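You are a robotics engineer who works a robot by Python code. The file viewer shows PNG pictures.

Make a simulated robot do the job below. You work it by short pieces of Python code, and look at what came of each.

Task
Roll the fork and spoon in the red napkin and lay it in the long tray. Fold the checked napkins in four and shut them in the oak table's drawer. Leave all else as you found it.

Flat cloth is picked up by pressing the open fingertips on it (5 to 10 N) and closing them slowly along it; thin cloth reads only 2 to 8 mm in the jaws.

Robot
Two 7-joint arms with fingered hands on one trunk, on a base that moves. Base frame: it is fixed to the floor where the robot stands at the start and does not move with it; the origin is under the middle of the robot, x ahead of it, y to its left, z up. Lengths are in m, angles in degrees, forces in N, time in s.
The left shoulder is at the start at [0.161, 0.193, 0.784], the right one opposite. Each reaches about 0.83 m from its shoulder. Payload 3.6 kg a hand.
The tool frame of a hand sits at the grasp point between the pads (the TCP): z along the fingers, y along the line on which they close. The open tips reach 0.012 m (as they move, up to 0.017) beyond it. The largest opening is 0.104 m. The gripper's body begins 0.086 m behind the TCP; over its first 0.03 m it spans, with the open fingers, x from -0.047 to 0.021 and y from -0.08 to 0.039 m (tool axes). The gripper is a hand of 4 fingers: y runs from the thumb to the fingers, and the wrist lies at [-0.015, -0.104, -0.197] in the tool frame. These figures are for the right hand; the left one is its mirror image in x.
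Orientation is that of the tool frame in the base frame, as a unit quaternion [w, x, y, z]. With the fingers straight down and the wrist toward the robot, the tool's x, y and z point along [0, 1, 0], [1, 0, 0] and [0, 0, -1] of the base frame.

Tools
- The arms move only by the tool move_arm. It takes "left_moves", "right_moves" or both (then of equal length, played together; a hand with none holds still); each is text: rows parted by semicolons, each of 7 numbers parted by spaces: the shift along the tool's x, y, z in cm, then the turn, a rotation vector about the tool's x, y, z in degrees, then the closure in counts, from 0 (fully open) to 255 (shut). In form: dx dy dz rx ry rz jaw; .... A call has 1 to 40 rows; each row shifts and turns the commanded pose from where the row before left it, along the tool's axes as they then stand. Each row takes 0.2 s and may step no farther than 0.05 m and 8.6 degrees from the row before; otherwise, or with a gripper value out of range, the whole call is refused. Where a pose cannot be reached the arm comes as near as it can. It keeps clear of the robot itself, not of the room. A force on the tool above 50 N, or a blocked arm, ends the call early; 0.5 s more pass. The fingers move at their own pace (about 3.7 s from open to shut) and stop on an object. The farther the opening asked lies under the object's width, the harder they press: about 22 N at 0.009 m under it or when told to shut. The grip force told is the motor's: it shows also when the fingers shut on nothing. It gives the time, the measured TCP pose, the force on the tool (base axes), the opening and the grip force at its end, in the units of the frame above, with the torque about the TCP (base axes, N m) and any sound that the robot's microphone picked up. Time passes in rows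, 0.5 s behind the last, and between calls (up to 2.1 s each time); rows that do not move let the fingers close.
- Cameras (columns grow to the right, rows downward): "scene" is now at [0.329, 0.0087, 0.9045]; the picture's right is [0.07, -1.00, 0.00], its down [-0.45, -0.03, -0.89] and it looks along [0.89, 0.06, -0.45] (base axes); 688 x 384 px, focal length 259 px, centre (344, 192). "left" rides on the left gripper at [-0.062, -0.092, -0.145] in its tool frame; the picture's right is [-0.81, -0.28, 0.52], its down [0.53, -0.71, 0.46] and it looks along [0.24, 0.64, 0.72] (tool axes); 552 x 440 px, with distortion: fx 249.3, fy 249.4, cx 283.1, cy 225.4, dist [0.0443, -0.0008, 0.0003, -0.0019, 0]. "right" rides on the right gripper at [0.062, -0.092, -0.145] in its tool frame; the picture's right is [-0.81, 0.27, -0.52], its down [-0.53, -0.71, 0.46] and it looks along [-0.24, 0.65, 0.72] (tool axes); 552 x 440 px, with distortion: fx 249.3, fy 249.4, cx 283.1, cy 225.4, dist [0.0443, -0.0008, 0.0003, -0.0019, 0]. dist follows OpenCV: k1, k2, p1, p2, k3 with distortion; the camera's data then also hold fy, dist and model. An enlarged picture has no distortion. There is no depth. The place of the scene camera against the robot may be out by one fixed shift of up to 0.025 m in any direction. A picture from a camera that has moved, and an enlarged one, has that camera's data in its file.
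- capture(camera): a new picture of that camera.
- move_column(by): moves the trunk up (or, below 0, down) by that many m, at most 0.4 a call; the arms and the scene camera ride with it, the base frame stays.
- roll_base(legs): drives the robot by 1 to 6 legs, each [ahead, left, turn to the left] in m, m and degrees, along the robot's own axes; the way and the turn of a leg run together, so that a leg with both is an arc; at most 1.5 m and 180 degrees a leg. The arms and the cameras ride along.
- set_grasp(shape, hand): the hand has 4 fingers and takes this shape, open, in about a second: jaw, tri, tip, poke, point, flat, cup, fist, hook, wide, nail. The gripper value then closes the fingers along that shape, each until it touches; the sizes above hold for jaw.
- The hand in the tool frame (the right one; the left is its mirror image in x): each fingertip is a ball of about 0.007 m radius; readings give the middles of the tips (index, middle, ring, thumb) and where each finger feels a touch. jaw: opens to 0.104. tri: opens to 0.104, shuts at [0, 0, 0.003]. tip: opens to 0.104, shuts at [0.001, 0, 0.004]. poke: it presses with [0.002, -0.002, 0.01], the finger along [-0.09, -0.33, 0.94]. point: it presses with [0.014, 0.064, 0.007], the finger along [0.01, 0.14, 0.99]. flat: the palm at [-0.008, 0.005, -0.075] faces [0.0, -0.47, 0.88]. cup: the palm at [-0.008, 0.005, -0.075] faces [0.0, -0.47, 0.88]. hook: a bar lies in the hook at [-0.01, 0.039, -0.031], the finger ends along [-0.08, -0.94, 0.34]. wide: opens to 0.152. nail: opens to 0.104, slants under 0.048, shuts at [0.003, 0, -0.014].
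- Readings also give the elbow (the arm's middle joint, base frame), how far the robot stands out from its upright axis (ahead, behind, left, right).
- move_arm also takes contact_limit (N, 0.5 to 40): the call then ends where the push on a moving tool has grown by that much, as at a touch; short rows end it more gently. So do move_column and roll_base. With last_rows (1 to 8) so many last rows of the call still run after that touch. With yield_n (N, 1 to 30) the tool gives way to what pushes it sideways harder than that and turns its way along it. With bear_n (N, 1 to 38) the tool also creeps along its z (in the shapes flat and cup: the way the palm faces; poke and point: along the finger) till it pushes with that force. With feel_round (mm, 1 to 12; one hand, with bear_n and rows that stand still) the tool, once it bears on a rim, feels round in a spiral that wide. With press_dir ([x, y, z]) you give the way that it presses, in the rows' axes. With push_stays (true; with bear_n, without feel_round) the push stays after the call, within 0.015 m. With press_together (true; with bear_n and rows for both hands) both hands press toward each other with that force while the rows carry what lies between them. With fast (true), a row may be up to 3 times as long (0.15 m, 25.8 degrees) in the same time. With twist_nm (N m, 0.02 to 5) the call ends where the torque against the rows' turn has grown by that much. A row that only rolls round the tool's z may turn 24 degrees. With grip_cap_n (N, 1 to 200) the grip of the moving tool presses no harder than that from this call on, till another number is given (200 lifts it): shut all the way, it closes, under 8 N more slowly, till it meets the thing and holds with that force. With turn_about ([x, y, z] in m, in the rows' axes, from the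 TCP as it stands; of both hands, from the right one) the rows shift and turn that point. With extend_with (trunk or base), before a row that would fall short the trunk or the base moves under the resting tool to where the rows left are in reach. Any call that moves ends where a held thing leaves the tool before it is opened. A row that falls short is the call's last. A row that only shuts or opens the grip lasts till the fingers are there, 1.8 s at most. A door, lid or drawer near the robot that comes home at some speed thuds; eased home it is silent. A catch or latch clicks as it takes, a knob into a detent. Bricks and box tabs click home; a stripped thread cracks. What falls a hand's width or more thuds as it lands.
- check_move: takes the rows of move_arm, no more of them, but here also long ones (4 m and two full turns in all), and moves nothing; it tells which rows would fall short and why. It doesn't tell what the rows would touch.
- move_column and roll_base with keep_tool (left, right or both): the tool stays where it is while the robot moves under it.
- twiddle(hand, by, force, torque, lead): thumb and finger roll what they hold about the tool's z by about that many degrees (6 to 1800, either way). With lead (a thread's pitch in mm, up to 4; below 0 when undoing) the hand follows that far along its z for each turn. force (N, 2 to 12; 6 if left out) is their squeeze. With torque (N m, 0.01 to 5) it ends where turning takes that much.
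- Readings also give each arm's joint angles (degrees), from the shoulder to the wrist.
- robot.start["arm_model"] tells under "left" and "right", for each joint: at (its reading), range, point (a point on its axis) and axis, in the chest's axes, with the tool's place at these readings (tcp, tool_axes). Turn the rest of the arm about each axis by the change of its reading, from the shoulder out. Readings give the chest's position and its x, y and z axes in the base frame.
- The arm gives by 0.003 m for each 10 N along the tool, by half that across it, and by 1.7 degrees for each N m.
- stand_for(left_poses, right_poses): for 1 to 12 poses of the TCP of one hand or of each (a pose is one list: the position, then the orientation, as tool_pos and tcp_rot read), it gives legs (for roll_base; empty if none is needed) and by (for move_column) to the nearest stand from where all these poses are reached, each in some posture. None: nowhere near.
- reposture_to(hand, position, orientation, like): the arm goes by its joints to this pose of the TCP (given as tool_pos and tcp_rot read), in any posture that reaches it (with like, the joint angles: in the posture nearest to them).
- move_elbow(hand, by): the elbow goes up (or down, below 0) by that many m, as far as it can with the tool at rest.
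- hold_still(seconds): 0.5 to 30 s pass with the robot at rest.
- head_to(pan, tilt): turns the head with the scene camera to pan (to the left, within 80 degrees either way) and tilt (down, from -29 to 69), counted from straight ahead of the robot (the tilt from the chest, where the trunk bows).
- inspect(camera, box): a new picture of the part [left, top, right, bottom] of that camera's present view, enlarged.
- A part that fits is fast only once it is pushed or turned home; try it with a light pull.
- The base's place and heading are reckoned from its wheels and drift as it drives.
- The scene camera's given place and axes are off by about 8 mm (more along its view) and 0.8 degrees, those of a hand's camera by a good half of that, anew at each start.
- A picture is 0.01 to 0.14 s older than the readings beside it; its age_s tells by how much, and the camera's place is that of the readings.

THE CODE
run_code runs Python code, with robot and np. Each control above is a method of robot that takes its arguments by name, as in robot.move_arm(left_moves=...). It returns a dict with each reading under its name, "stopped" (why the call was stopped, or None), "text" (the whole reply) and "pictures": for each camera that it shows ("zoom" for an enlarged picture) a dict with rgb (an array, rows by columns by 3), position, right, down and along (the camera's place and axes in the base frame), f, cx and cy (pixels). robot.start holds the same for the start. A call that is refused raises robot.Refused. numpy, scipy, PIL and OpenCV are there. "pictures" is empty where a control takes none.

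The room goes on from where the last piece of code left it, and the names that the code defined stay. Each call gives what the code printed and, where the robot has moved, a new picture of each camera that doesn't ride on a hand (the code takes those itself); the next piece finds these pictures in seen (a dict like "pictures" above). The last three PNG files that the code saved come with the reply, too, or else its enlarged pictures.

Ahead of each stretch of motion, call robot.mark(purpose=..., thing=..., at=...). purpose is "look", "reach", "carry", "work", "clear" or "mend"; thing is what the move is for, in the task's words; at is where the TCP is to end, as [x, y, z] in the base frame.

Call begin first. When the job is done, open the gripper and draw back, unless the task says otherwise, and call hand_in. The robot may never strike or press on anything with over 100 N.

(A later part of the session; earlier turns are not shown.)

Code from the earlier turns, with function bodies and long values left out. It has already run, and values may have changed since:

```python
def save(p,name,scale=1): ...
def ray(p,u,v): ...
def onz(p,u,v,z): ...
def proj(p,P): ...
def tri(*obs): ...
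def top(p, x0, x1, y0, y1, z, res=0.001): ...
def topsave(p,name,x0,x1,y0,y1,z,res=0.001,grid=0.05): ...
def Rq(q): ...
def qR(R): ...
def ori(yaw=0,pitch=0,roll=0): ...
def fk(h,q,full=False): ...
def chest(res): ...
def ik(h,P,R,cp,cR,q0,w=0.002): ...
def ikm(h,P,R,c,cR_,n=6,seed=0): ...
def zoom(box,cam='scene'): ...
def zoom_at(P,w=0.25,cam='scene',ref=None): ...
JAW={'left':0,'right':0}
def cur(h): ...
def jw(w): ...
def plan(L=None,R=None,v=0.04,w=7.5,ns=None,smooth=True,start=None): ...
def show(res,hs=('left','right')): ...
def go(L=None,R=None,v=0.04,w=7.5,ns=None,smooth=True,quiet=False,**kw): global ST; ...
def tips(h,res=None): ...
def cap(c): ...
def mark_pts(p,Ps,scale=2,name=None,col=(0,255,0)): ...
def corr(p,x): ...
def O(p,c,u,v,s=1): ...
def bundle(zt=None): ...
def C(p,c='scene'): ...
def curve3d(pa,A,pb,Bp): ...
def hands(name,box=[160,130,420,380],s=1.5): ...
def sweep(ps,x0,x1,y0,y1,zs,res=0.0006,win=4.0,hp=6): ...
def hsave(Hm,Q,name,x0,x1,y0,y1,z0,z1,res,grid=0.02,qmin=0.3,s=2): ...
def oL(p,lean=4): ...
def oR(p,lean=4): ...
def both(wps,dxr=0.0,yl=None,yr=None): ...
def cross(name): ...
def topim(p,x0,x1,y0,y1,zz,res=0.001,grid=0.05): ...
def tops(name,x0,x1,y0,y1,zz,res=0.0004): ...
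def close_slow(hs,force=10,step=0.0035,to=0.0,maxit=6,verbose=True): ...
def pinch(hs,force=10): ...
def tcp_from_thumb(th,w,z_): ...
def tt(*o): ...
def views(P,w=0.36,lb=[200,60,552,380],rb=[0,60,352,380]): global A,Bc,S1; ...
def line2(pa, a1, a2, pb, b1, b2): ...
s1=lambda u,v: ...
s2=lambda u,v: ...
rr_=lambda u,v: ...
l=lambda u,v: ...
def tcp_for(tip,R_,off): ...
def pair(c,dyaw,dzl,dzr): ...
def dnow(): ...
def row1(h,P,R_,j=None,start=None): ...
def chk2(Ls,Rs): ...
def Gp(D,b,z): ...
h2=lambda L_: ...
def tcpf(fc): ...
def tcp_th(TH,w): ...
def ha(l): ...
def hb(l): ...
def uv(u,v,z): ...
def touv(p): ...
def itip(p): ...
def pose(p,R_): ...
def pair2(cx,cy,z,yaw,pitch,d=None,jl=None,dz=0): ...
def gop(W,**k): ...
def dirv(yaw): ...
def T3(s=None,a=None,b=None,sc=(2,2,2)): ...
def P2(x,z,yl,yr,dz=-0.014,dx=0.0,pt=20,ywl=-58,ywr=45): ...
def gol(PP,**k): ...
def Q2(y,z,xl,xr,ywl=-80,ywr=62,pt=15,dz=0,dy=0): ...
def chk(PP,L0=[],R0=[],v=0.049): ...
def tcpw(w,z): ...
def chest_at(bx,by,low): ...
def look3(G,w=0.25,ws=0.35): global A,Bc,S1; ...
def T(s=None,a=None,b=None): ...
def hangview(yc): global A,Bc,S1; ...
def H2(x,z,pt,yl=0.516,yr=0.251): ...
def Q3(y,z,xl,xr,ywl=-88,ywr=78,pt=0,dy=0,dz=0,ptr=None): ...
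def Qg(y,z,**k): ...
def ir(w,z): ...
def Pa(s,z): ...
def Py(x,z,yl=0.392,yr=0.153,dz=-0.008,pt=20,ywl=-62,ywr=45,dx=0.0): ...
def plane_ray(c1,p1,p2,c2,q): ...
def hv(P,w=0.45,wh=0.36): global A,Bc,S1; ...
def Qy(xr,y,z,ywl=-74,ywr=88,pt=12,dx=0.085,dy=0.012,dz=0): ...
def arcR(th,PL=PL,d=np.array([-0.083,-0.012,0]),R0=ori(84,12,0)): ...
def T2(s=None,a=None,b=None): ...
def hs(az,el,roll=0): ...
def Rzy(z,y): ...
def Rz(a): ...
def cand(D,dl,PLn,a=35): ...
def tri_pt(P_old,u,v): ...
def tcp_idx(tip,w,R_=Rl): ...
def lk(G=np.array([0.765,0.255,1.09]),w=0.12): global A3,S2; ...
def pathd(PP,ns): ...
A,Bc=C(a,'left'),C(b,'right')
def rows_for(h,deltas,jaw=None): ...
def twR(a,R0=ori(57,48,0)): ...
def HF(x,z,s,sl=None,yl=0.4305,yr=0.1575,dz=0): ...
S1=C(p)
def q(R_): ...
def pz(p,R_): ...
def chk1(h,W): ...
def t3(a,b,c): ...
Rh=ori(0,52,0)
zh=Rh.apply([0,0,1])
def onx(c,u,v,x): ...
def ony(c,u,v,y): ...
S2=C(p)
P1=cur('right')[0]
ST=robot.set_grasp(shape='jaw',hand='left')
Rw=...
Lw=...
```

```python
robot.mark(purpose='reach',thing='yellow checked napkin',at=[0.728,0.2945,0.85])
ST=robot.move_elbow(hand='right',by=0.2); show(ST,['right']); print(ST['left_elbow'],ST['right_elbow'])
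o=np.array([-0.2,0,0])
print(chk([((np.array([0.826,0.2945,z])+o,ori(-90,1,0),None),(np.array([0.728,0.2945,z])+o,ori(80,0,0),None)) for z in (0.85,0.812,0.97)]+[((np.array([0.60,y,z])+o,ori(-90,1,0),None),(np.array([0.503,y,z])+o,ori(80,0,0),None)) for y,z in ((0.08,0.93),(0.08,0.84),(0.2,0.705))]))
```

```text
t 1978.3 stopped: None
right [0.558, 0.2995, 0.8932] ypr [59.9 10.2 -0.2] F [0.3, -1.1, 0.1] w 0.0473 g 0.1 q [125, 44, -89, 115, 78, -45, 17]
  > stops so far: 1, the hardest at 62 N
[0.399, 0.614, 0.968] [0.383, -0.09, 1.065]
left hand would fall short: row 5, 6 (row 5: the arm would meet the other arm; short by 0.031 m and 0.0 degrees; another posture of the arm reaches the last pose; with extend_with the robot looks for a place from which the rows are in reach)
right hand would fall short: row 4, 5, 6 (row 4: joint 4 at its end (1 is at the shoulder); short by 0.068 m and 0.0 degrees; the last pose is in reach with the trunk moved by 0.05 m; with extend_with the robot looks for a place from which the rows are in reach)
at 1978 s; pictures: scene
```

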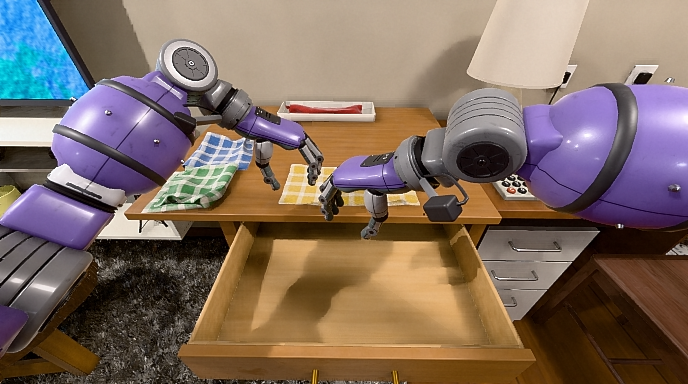

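```python
def DP(xr,y,z,dx=0.098,ywl=-90,ywr=80,pt=0,o=np.zeros(3)): return ((np.array([xr+dx,y,z])+o,ori(ywl,pt+1,0),None),(np.array([xr,y,z])+o,ori(ywr,pt,0),None))
for bx,by in [(0.2,0),(0.17,0),(0.14,0),(0.17,0.06)]:
    o=np.array([-bx,-by,0])
    PPc=[DP(0.728,0.2945,0.85,o=o),DP(0.728,0.2945,0.812,o=o),DP(0.728,0.2945,0.96,pt=8,o=o),DP(0.52,0.5,0.96,pt=8,o=o),DP(0.50,0.57,0.87,pt=4,o=o),DP(0.5,0.44,0.79,o=o),DP(0.5,0.36,0.71,o=o),DP(0.5,0.14,0.705,o=o),DP(0.5,0.14,0.82,o=o)]
    print(bx,by,chk(PPc)[:500].replace('\n',' | '))
```

```text
0.2 0 left hand would fall short: row 9 (row 9: the arm would meet the other arm; short by 0.013 m and 0.0 degrees; the last pose is in reach with the trunk moved by 0.05 m; with extend_with the robot looks for a place from which the rows are in reach) | right hand would fall short: row 8, 9 (row 8: joint 4 at its end (1 is at the shoulder); short by 0.155 m and 0.0 degrees; the last pose is in reach with the trunk moved by 0.15 m; with extend_with the robot looks for a place from which the rows are in 
0.17 0 right hand would fall short: row 9 (row 9: joint 4 at its end (1 is at the shoulder); short by 0.086 m and 0.0 degrees; the last pose is in reach with the trunk moved by 0.1 m; with extend_with the robot looks for a place from which the rows are in reach)
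0.14 0 right hand would fall short: row 9 (row 9: joint 4 at its end (1 is at the shoulder); short by 0.02 m and 0.0 degrees; the last pose is in reach with the trunk moved by 0.05 m; with extend_with the robot looks for a place from which the rows are in reach)
0.17 0.06 right hand would fall short: row 9 (row 9: joint 4 at its end (1 is at the shoulder); short by 0.02 m and 0.0 degrees; the last pose is in reach with the trunk moved by 0.05 m; with extend_with the robot looks for a place from which the rows are in reach)
at 1978 s; pictures: scene
```

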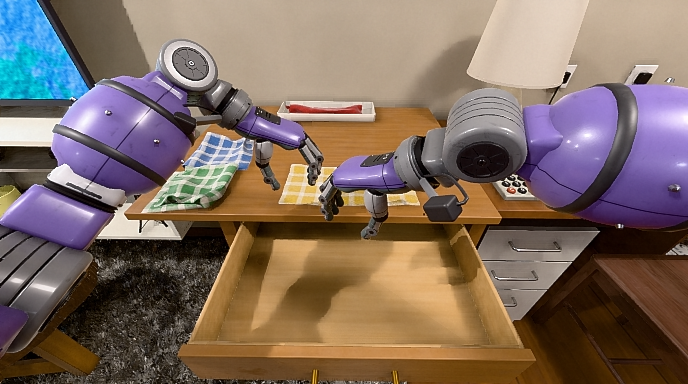

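```python
ST=robot.roll_base(legs=[[0.15,0,0]]); print(ST['robot x, y, heading'],ST['stopped'])
r=gol([DP(0.728,0.2945,0.85)],ns=[5]); print(ST['left_elbow'],ST['right_elbow']); print(tips('left'),tips('right'))
look3([0.78,0.2945,0.805],0.36,0.5)
```

```text
[0.19, 0.2942, 0.9] None
t 1981.5 stopped: None
left [0.8256, 0.2948, 0.8503] ypr [-89.9   0.8  -0.2] F [0.1, 0.4, 1.0] w 0.0497 g 0.0 q [107, 7, -46, 49, 81, -87, -58]
right [0.7281, 0.2953, 0.8501] ypr [79.7  0.1  0.1] F [0.2, -1.1, 0.3] w 0.0473 g 0.0 q [121, 36, -88, 95, 101, -56, -23]
  > left joints allow a turn about the tool's z of: [10.0, -70.0]
  > right joints allow a turn about the tool's z of: [110.0, -90.0]
  > stops so far: 1, the hardest at 62 N
[0.581, 0.513, 0.985] [0.559, -0.048, 1.047]
[[0.819  0.2626 0.8469]
 [0.8363 0.2634 0.8469]
 [0.8521 0.2639 0.8506]
 [0.8251 0.3281 0.847 ]] [[0.7278 0.3268 0.8457]
 [0.7448 0.3239 0.8457]
 [0.7604 0.3217 0.8498]
 [0.7223 0.2635 0.8467]]
at 1981 s; pictures: scene, h.png, z.png
```

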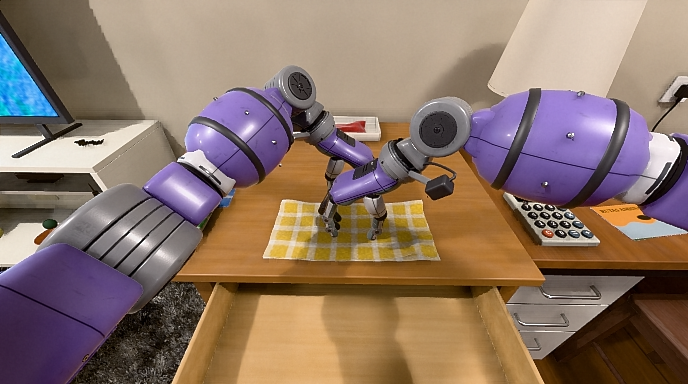

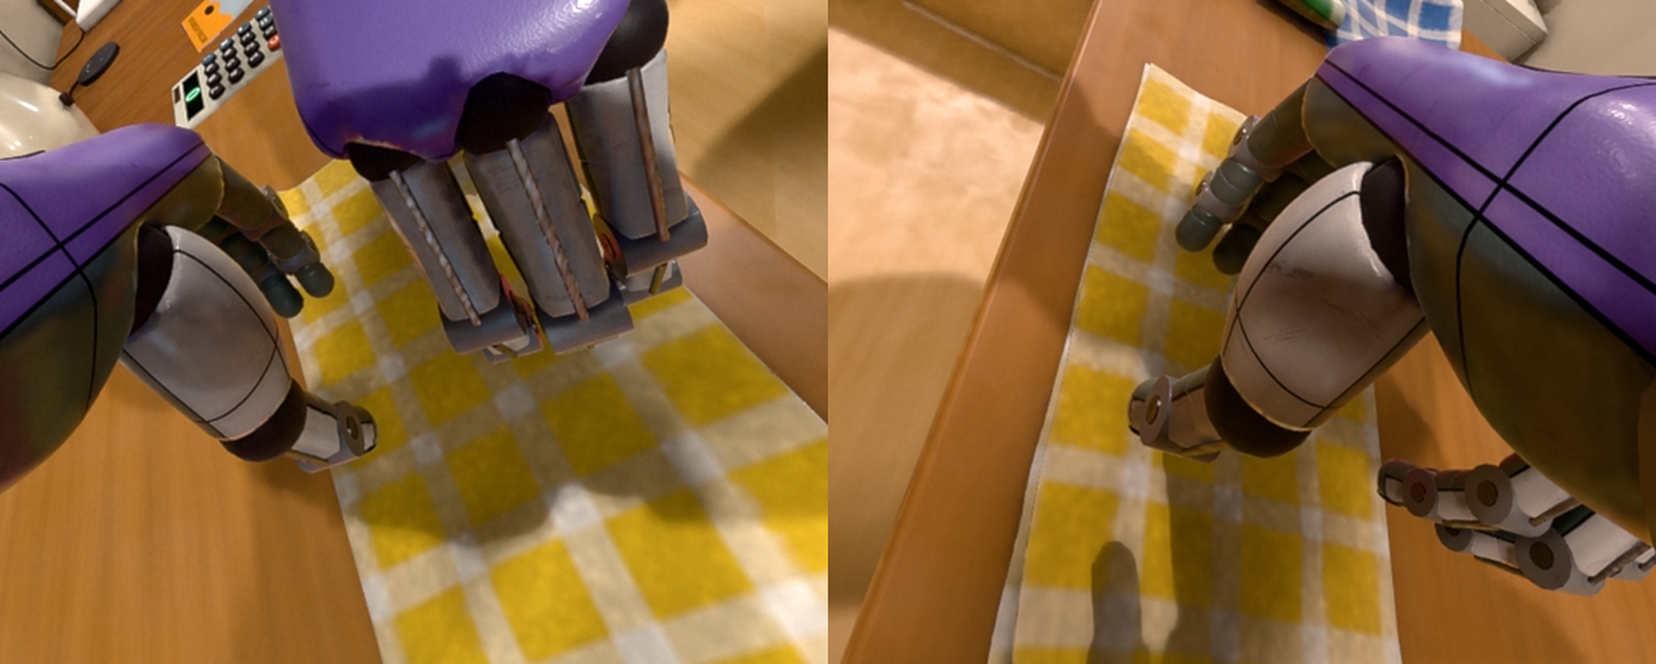

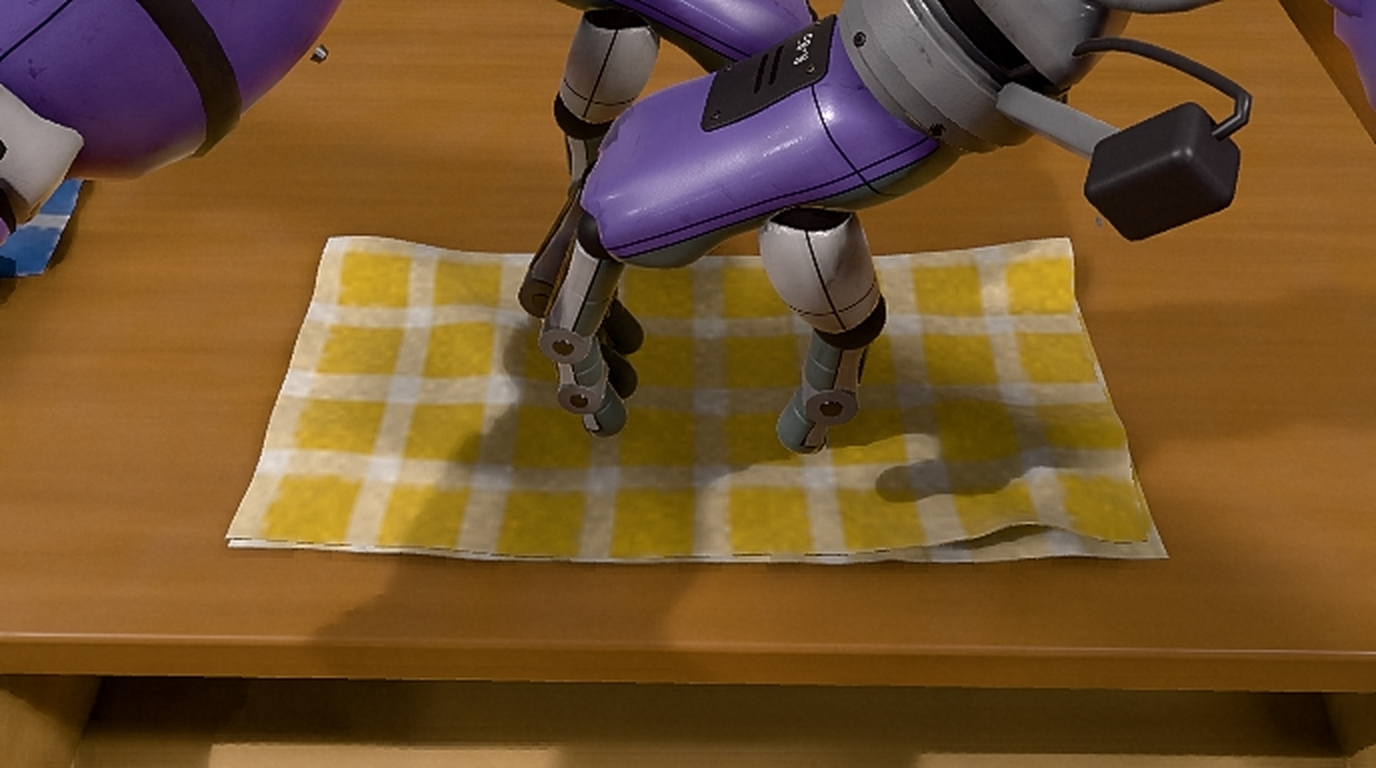

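```python
print('scene',np.round([onz(S1,u/2,v/2,0.803) for u,v in [(228,541),(1158,548),(710,558),(697,500),(710,258),(262,450),(1128,440)]],4).tolist())
print('right cam',np.round([onz(Bc,(u-828)/1.5,v/1.5,0.803) for u,v in [(1148,66),(1068,345),(1385,520),(1398,650),(1010,600)]],4).tolist())
print('left cam',np.round([onz(A,u/1.5,v/1.5,0.805) for u,v in [(335,490),(380,650),(305,380),(760,360)]],4).tolist())
```

```text
scene [[0.7076, 0.4523, 0.803], [0.7107, 0.1424, 0.803], [0.7038, 0.2915, 0.803], [0.7278, 0.2956, 0.803], [0.8549, 0.2895, 0.803], [0.7473, 0.4506, 0.803], [0.758, 0.1405, 0.803]]
right cam [[0.709, 0.4503, 0.803], [0.7054, 0.2902, 0.803], [0.8577, 0.2588, 0.803], [0.8586, 0.2156, 0.803], [0.7078, 0.2152, 0.803]]
left cam [[0.86, 0.3284, 0.805], [0.8593, 0.3828, 0.805], [0.8603, 0.2749, 0.805], [0.7073, 0.3524, 0.805]]
at 1981 s; pictures: none, as the robot has not moved
```

```python
robot.mark(purpose='work',thing='yellow checked napkin',at=[0.730,0.296,0.815])
r=go(L=[([0.828,0.296,0.8185],ori(-90,1,0),jw(0.05))],R=[([0.730,0.296,0.8185],ori(84,0,0),jw(0.05))],ns=[5])
print(tips('left'),tips('right'))
if not r['stopped'] and abs(r['left_force'][2])<10 and abs(r['right_force'][2])<10:
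    pinch(['left','right'],8)
    look3([0.78,0.296,0.805],0.3,0.45)
```

```text
t 1982.9 stopped: None
left [0.8284, 0.2954, 0.8187] ypr [-90.2   1.1   0.1] F [0.2, 0.3, 0.5] w 0.0497 g 0.0 q [104, 6, -46, 47, 80, -85, -62]
right [0.7301, 0.2956, 0.8182] ypr [84.2  0.1  0.1] F [0.0, -1.3, 0.1] w 0.049 g 0.1 q [118, 34, -89, 92, 103, -54, -32]
  > left joints allow a turn about the tool's z of: [10.0, -80.0]
  > right joints allow a turn about the tool's z of: [110.0, -90.0]
  > stops so far: 1, the hardest at 62 N
[[0.8217 0.2633 0.8154]
 [0.839  0.2639 0.8156]
 [0.8547 0.2643 0.8194]
 [0.8281 0.3286 0.8152]] [[0.7269 0.3283 0.8143]
 [0.745  0.326  0.813 ]
 [0.7604 0.3256 0.8185]
 [0.7267 0.2628 0.8159]]
t 1991.0 stopped: None
left [0.8278, 0.2946, 0.8117] ypr [-90.2   1.4   0.3] F [-2.3, 1.5, 8.9] w 0.0056 g 21.8 q [104, 6, -46, 46, 80, -84, -63]
right [0.7305, 0.2969, 0.8115] ypr [84.   0.6 -0.3] F [1.2, -0.4, 8.9] w 0.0071 g 21.9 q [117, 34, -89, 92, 102, -54, -32]
  > left_mean force: [-1.66, 0.92, 8.46]
  > right_mean force: [2.18, -0.14, 7.85]
  > left joints allow a turn about the tool's z of: [10.0, -80.0]
  > right joints allow a turn about the tool's z of: [110.0, -90.0]
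  > stops so far: 1, the hardest at 62 N
[[-0.0047, 0.0104, 0.0028], [0.0123, 0.0077, 0.0031], [0.0267, 0.0061, -0.0003], [-0.0018, -0.0061, 0.0008]]
[[0.0053, 0.0098, 0.0036], [-0.0104, 0.0094, 0.0023], [-0.0283, 0.0065, -0.0002], [0.0002, -0.0053, 0.0007]]
at 1991 s; pictures: scene, h.png, z.png
```

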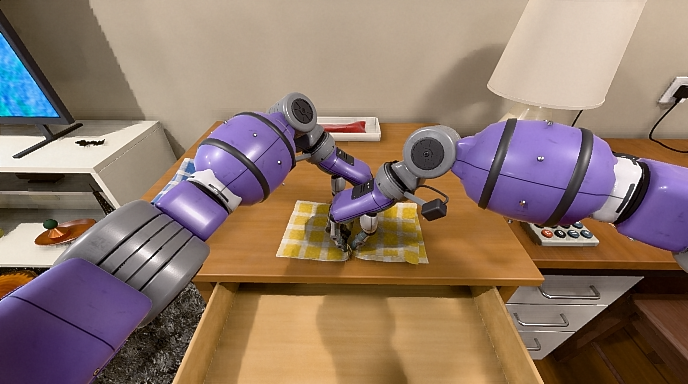

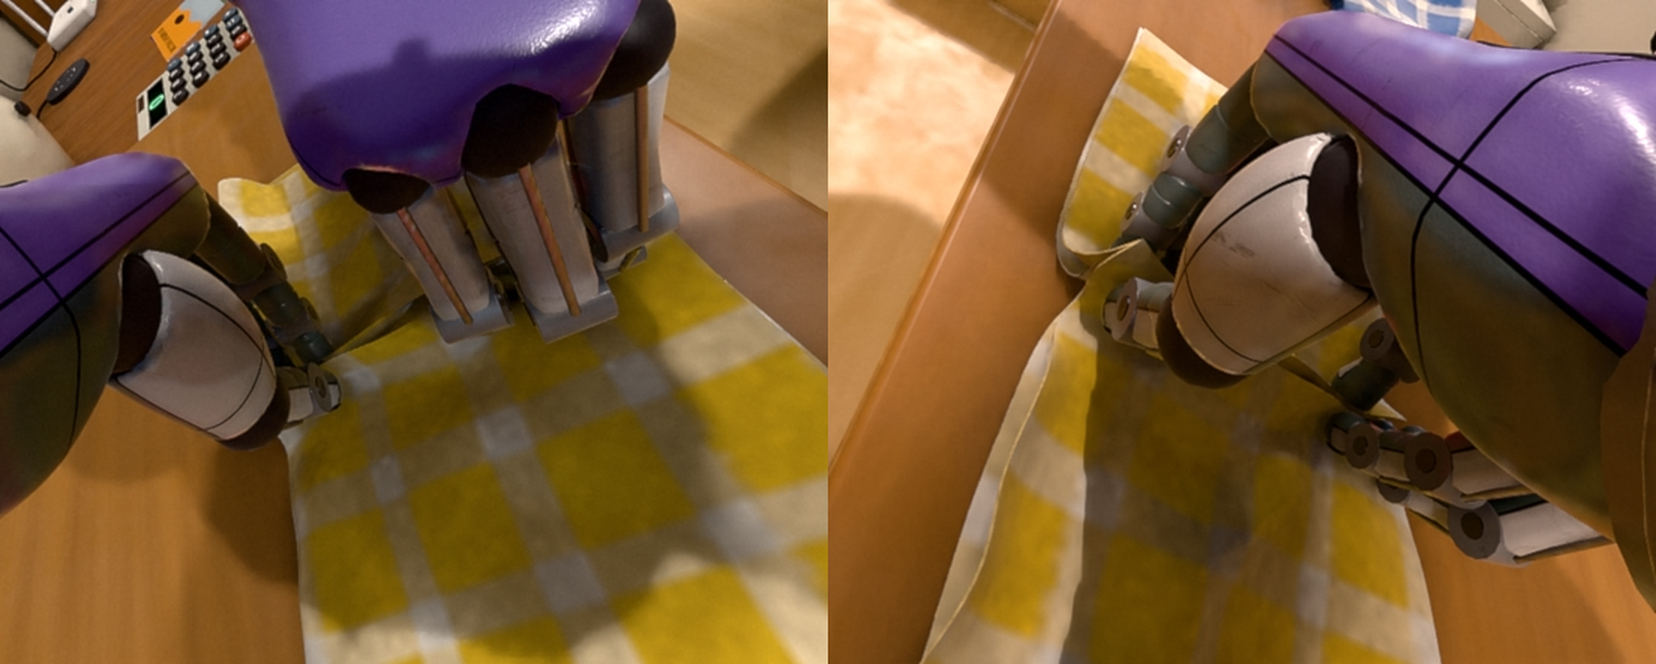

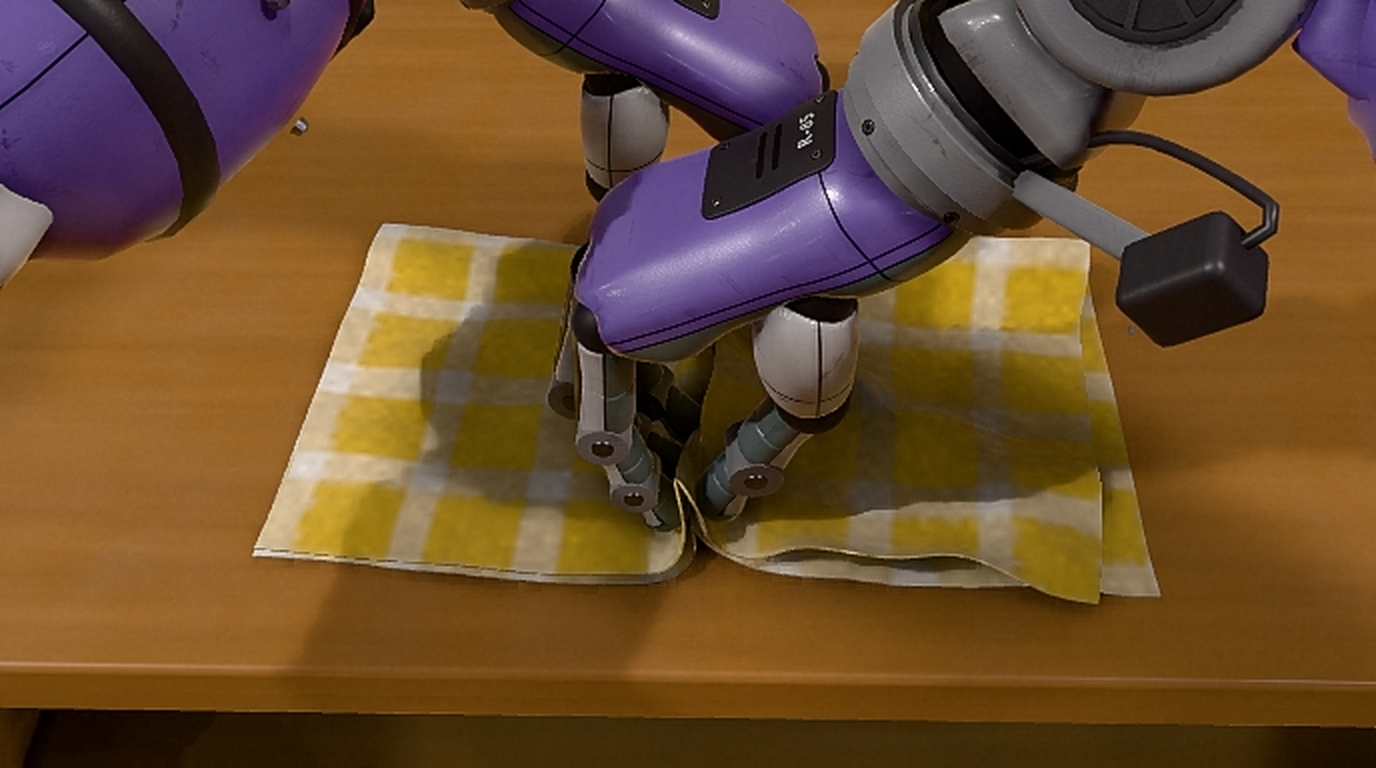

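```python
robot.mark(purpose='work',thing='yellow checked napkin',at=[0.730,0.296,0.965])
r=go(L=[([0.8275,0.295,0.8235],ori(-90,1,0),None)],R=[([0.7305,0.2965,0.8235],ori(84,0,0),None)],ns=[5],grip_cap_n=20)
print(ST['left_fingertips'],ST['right_fingertips'])
if not r['stopped'] and r['left_gripper_width']>0.0025 and r['right_gripper_width']>0.0025:
    r=gol([DP(0.7305,0.296,0.885,dx=0.0965,ywr=84,pt=2),DP(0.725,0.296,0.965,dx=0.0965,ywl=-88,ywr=82,pt=5)],ns=[6,6])
    print(ST['left_fingertips'],ST['right_fingertips'],ST['left_elbow'],ST['right_elbow'])
look3([0.775,0.296,0.88],0.32,0.42)
```

```text
t 1993.0 stopped: None
left [0.828, 0.2952, 0.8188] ypr [-90.1   1.1   0.1] F [0.3, 0.8, 0.3] w 0.0036 g 20.0 q [104, 6, -46, 47, 80, -85, -62]
right [0.7306, 0.2949, 0.8178] ypr [84.  -0.4  0.4] F [0.4, -1.1, 0.0] w 0.006 g 19.8 q [118, 34, -89, 91, 103, -55, -31]
  > left joints allow a turn about the tool's z of: [10.0, -70.0]
  > right joints allow a turn about the tool's z of: [110.0, -80.0]
  > stops so far: 1, the hardest at 62 N
[[-0.0067, 0.0099, 0.0032], [0.0114, 0.0071, 0.0029], [0.0274, 0.0046, 0.0003], [-0.0037, -0.0043, 0.0008]] [[0.0051, 0.0098, 0.004], [-0.0114, 0.0095, 0.0033], [-0.0283, 0.006, 0.0001], [0.0002, -0.0053, 0.0007]]
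t 1995.8 stopped: None
left [0.8213, 0.2957, 0.9641] ypr [-88.    5.4  -0.2] F [0.2, 0.7, 0.2] w 0.0035 g 20.1 q [115, 7, -39, 51, 83, -94, -50]
right [0.7241, 0.2966, 0.9646] ypr [82.2  4.8 -0. ] F [0.6, -1.1, -0.1] w 0.0053 g 20.2 q [131, 36, -81, 94, 112, -63, -25]
  > left joints allow a turn about the tool's z of: [20.0, -80.0]
  > right joints allow a turn about the tool's z of: [130.0, -120.0]
  > stops so far: 1, the hardest at 62 N
[[-0.0067, 0.0099, 0.0032], [0.0114, 0.0071, 0.0029], [0.0274, 0.0046, 0.0003], [-0.0037, -0.0043, 0.0008]] [[0.0061, 0.0105, 0.0043], [-0.0114, 0.0095, 0.0033], [-0.0281, 0.0063, 0.0007], [0.0002, -0.0053, 0.0007]] [0.589, 0.518, 1.029] [0.555, -0.053, 1.092]
at 1996 s; pictures: scene, h.png, z.png
```

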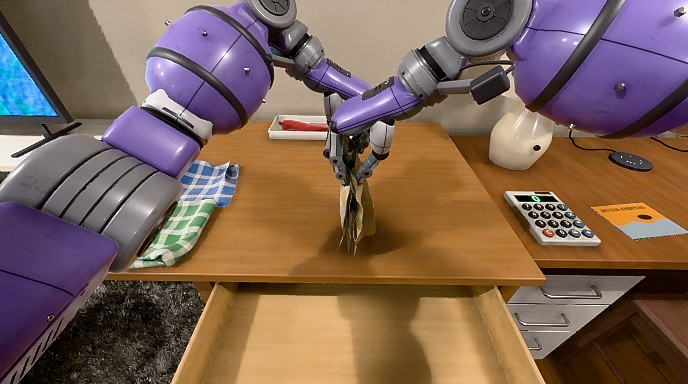

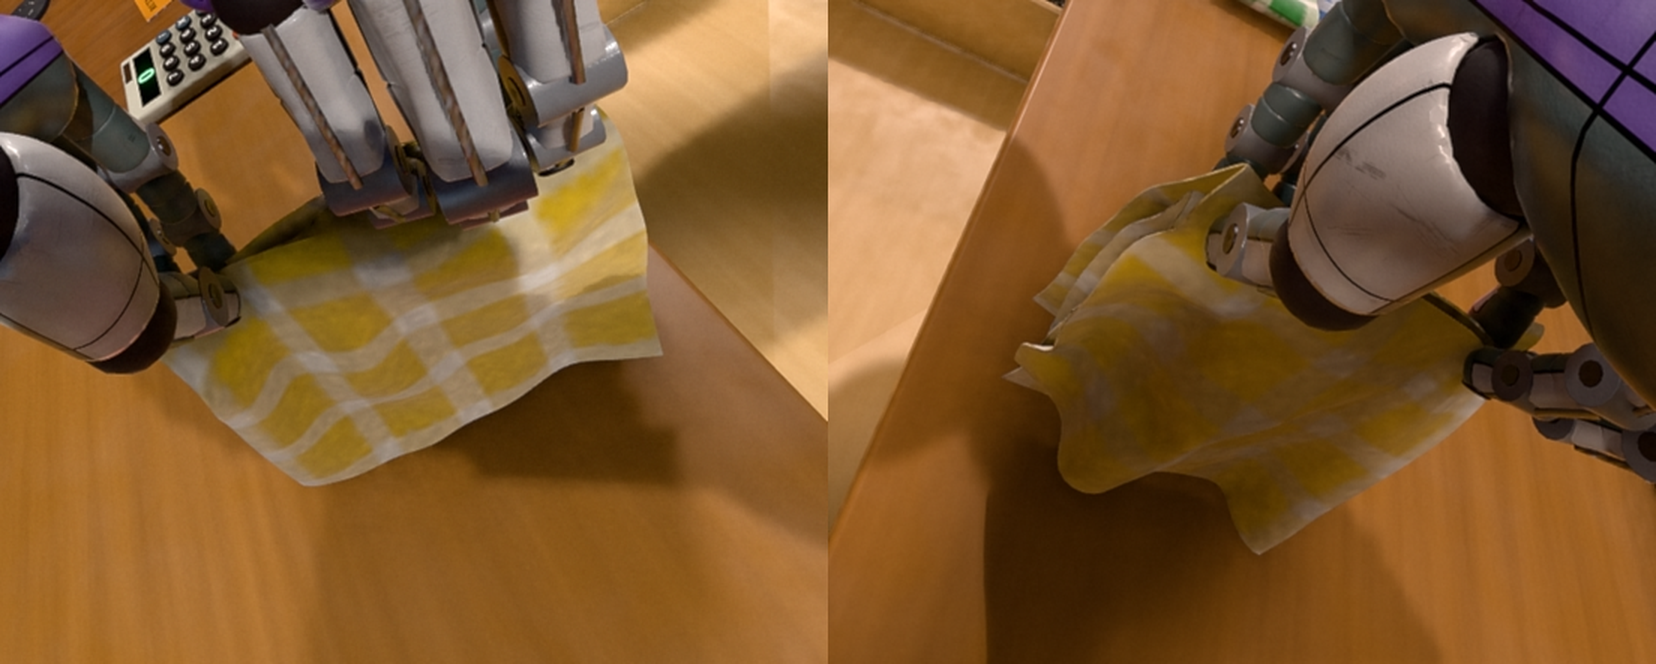

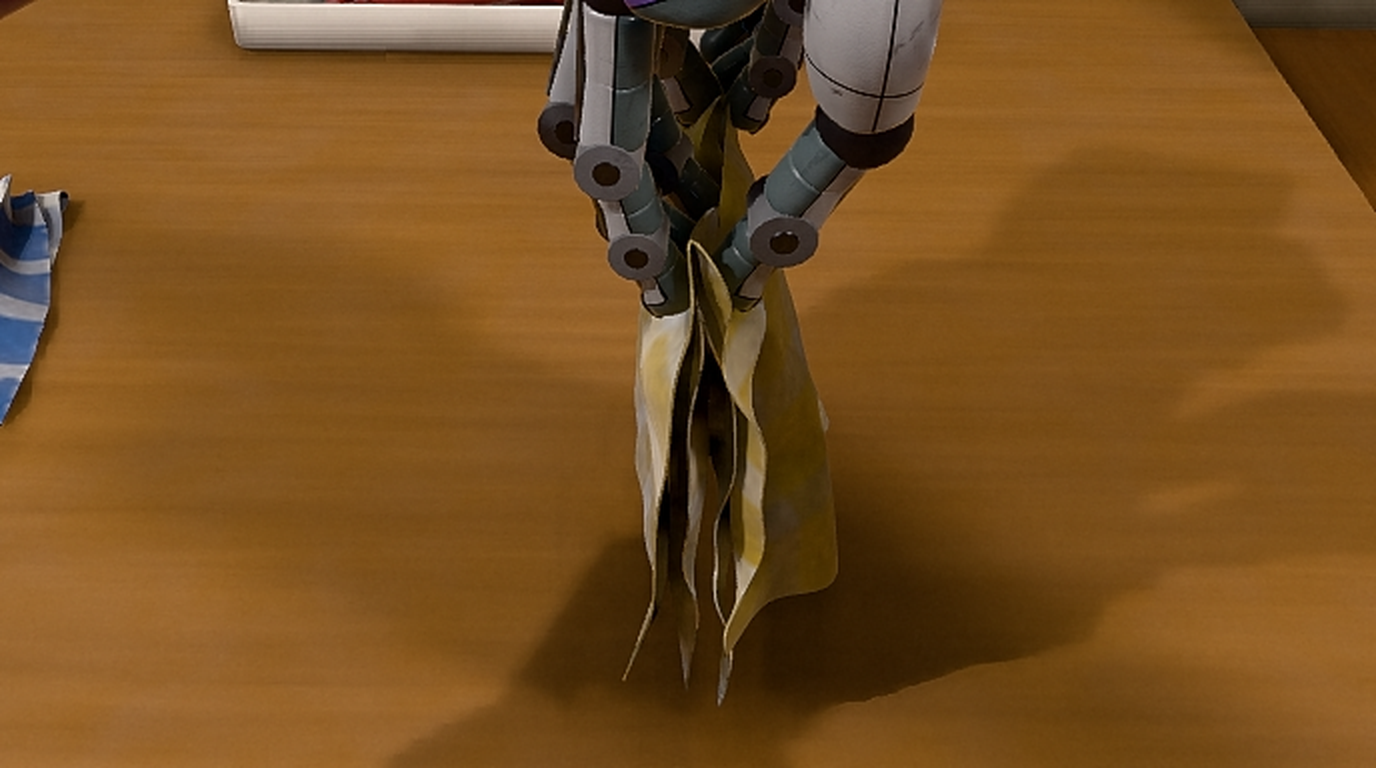

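```python
robot.mark(purpose='carry',thing='yellow checked napkin',at=[0.505,0.45,0.80])
dxy=0.0965
PP=[DP(0.60,0.42,0.96,dx=dxy,ywl=-88,ywr=82,pt=5),DP(0.51,0.555,0.935,dx=dxy,ywl=-88,ywr=82,pt=5),DP(0.505,0.572,0.872,dx=dxy,ywl=-88,ywr=82,pt=3),DP(0.505,0.51,0.853,dx=dxy,ywl=-88,ywr=82,pt=2),DP(0.505,0.45,0.815,dx=dxy,ywl=-88,ywr=82,pt=1)]
print(chk(PP))
r=gol(PP[:3],ns=[6,6,4]); print(ST['left_elbow'],ST['right_elbow'])
look3([0.55,0.55,0.78],0.32,0.45)
```

```text
every row is in reach
t 2000.0 stopped: None
left [0.6002, 0.5704, 0.8713] ypr [-87.5   4.5  -0.1] F [0.2, 0.2, 0.4] w 0.0035 g 20.1 q [59, 65, -9, 111, 110, -92, -55]
right [0.5061, 0.5723, 0.8714] ypr [81.9  3.  -0.2] F [0.1, -0.8, 0.0] w 0.0052 g 20.4 q [130, -8, -93, 104, 69, -52, 41]
  > left joints allow a turn about the tool's z of: [140.0, -80.0]
  > right joints allow a turn about the tool's z of: [50.0, -70.0]
  > stops so far: 1, the hardest at 62 N
[0.354, 0.773, 0.952] [0.5879, 0.181, 1.087]
at 2000 s; pictures: scene, h.png, z.png
```

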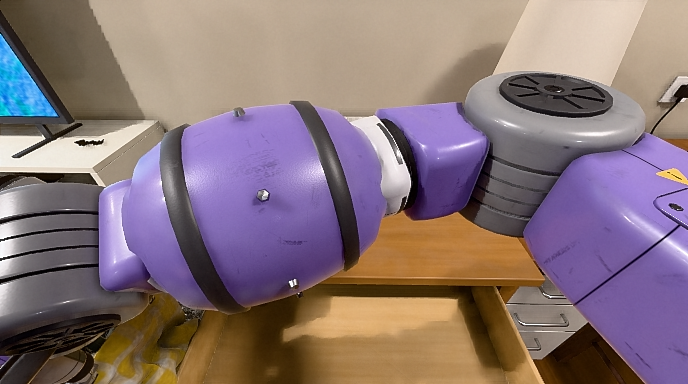

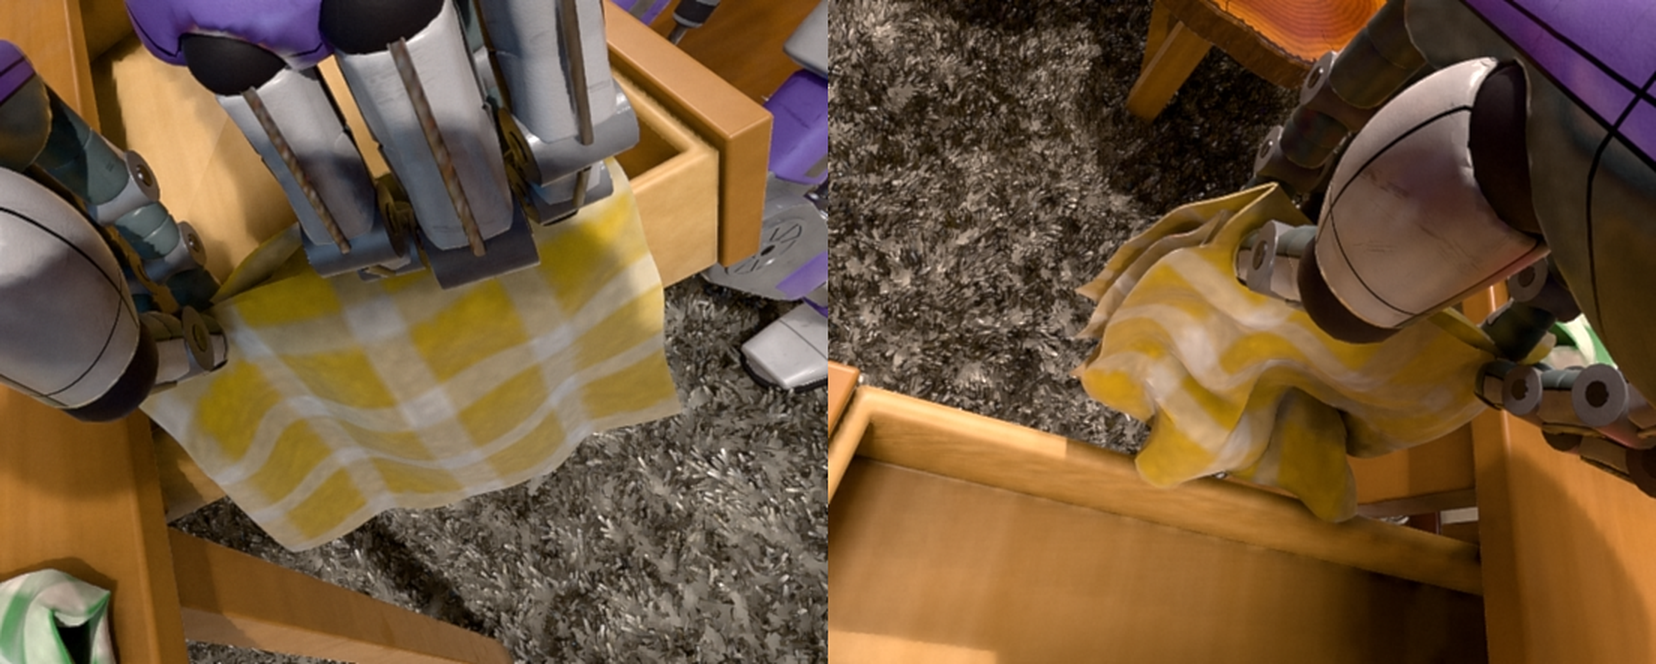

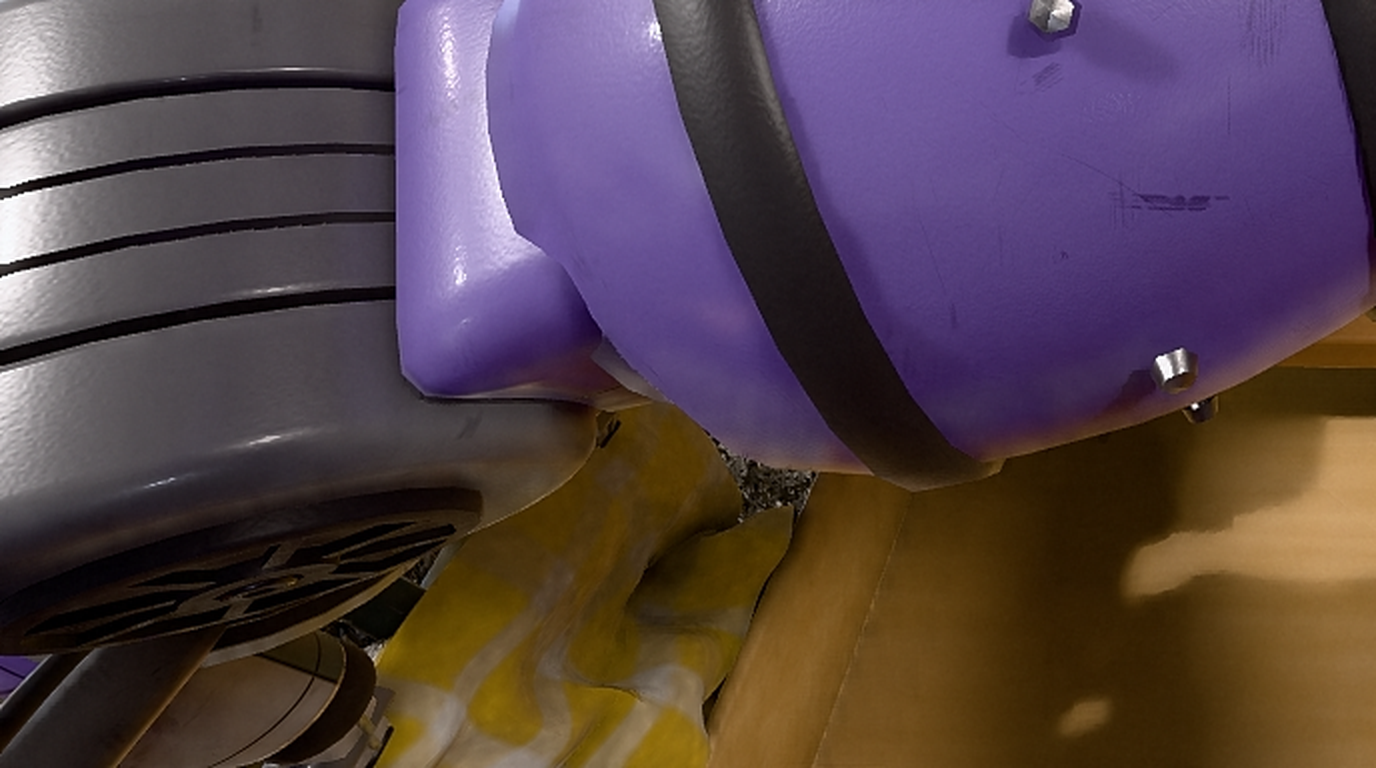

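```python
robot.mark(purpose='mend',thing='yellow checked napkin',at=[0.505,0.605,0.87])
def DY(y,z,xr=0.505,pt=3): return DP(xr,y,z,dx=dxy,ywl=-88,ywr=82,pt=pt)
r=gol([DY(0.585,0.925),DY(0.607,0.915),DY(0.607,0.868)],ns=[3,2,3]); print(ST['left_elbow'],ST['right_elbow'])
look3([0.55,0.58,0.78],0.32,0.45)
```

```text
t 2002.5 stopped: None
left [0.6011, 0.6065, 0.8671] ypr [-88.    4.   -0.1] F [0.3, 0.7, 0.5] w 0.0035 g 20.3 q [57, 67, -6, 106, 112, -95, -62]
right [0.5047, 0.6068, 0.8678] ypr [81.9  3.  -0.2] F [0.3, -1.1, 0.0] w 0.0052 g 20.1 q [128, -14, -93, 96, 69, -53, 38]
  > left joints allow a turn about the tool's z of: [130.0, -80.0]
  > right joints allow a turn about the tool's z of: [30.0, -60.0]
  > stops so far: 1, the hardest at 62 N
[0.345, 0.778, 0.958] [0.579, 0.213, 1.077]
at 2003 s; pictures: scene, h.png, z.png
```

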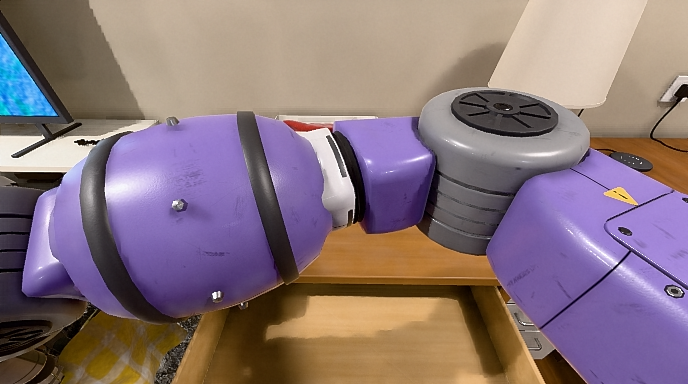

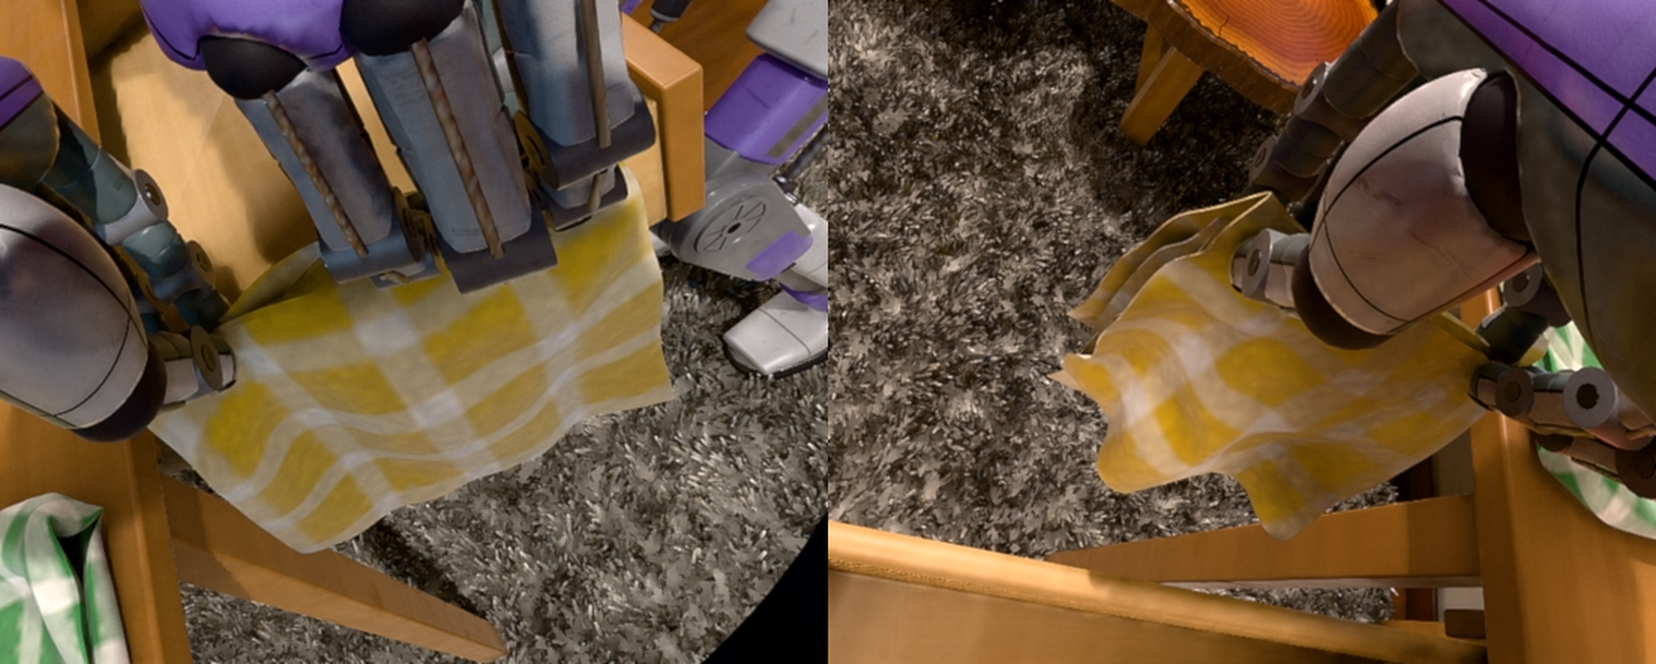

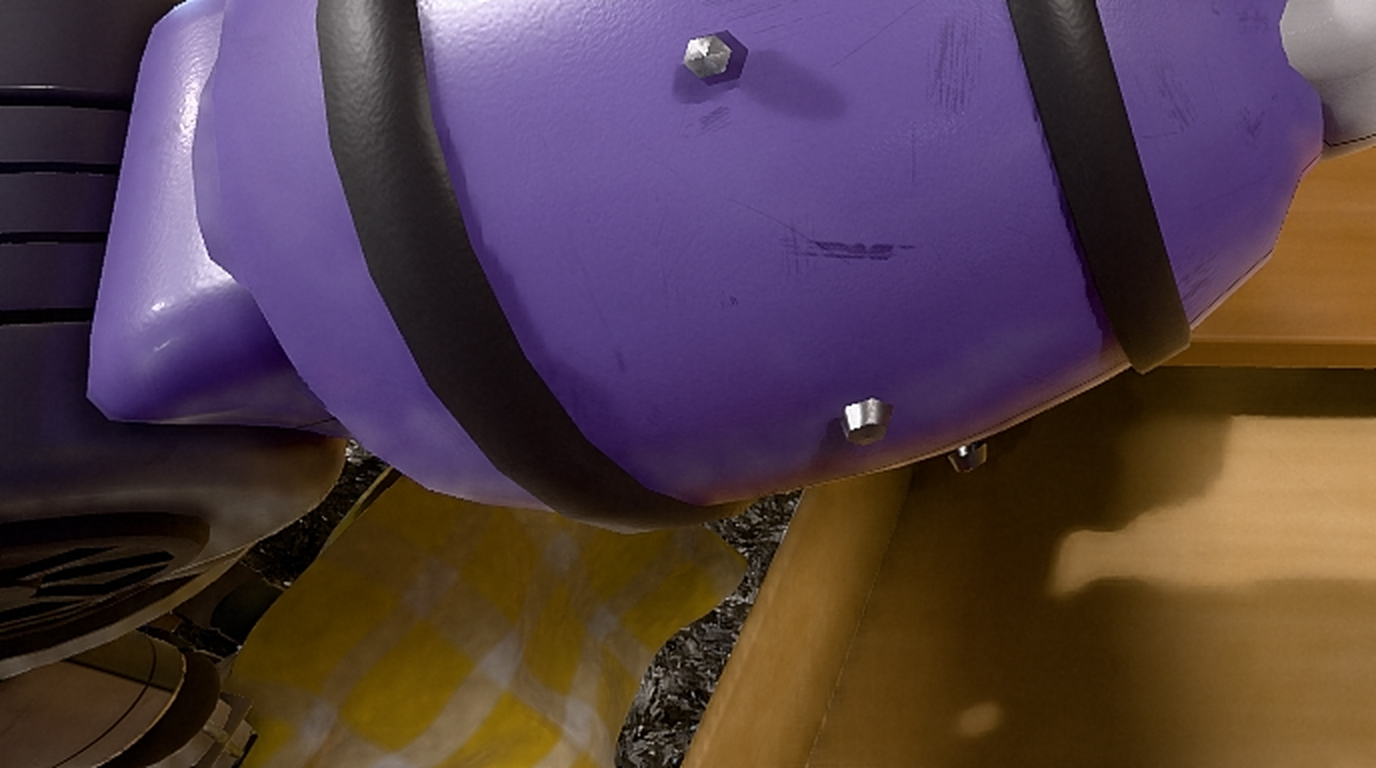

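```python
print(cur('left')[0],cur('right')[0],JAW)
look3([0.55,0.55,0.78],0.35,0.5)
```

```text
[0.6011 0.6065 0.8671] [0.5047 0.6068 0.8678] {'left': 255, 'right': 255}
at 2005 s; pictures: h.png, z.png
```

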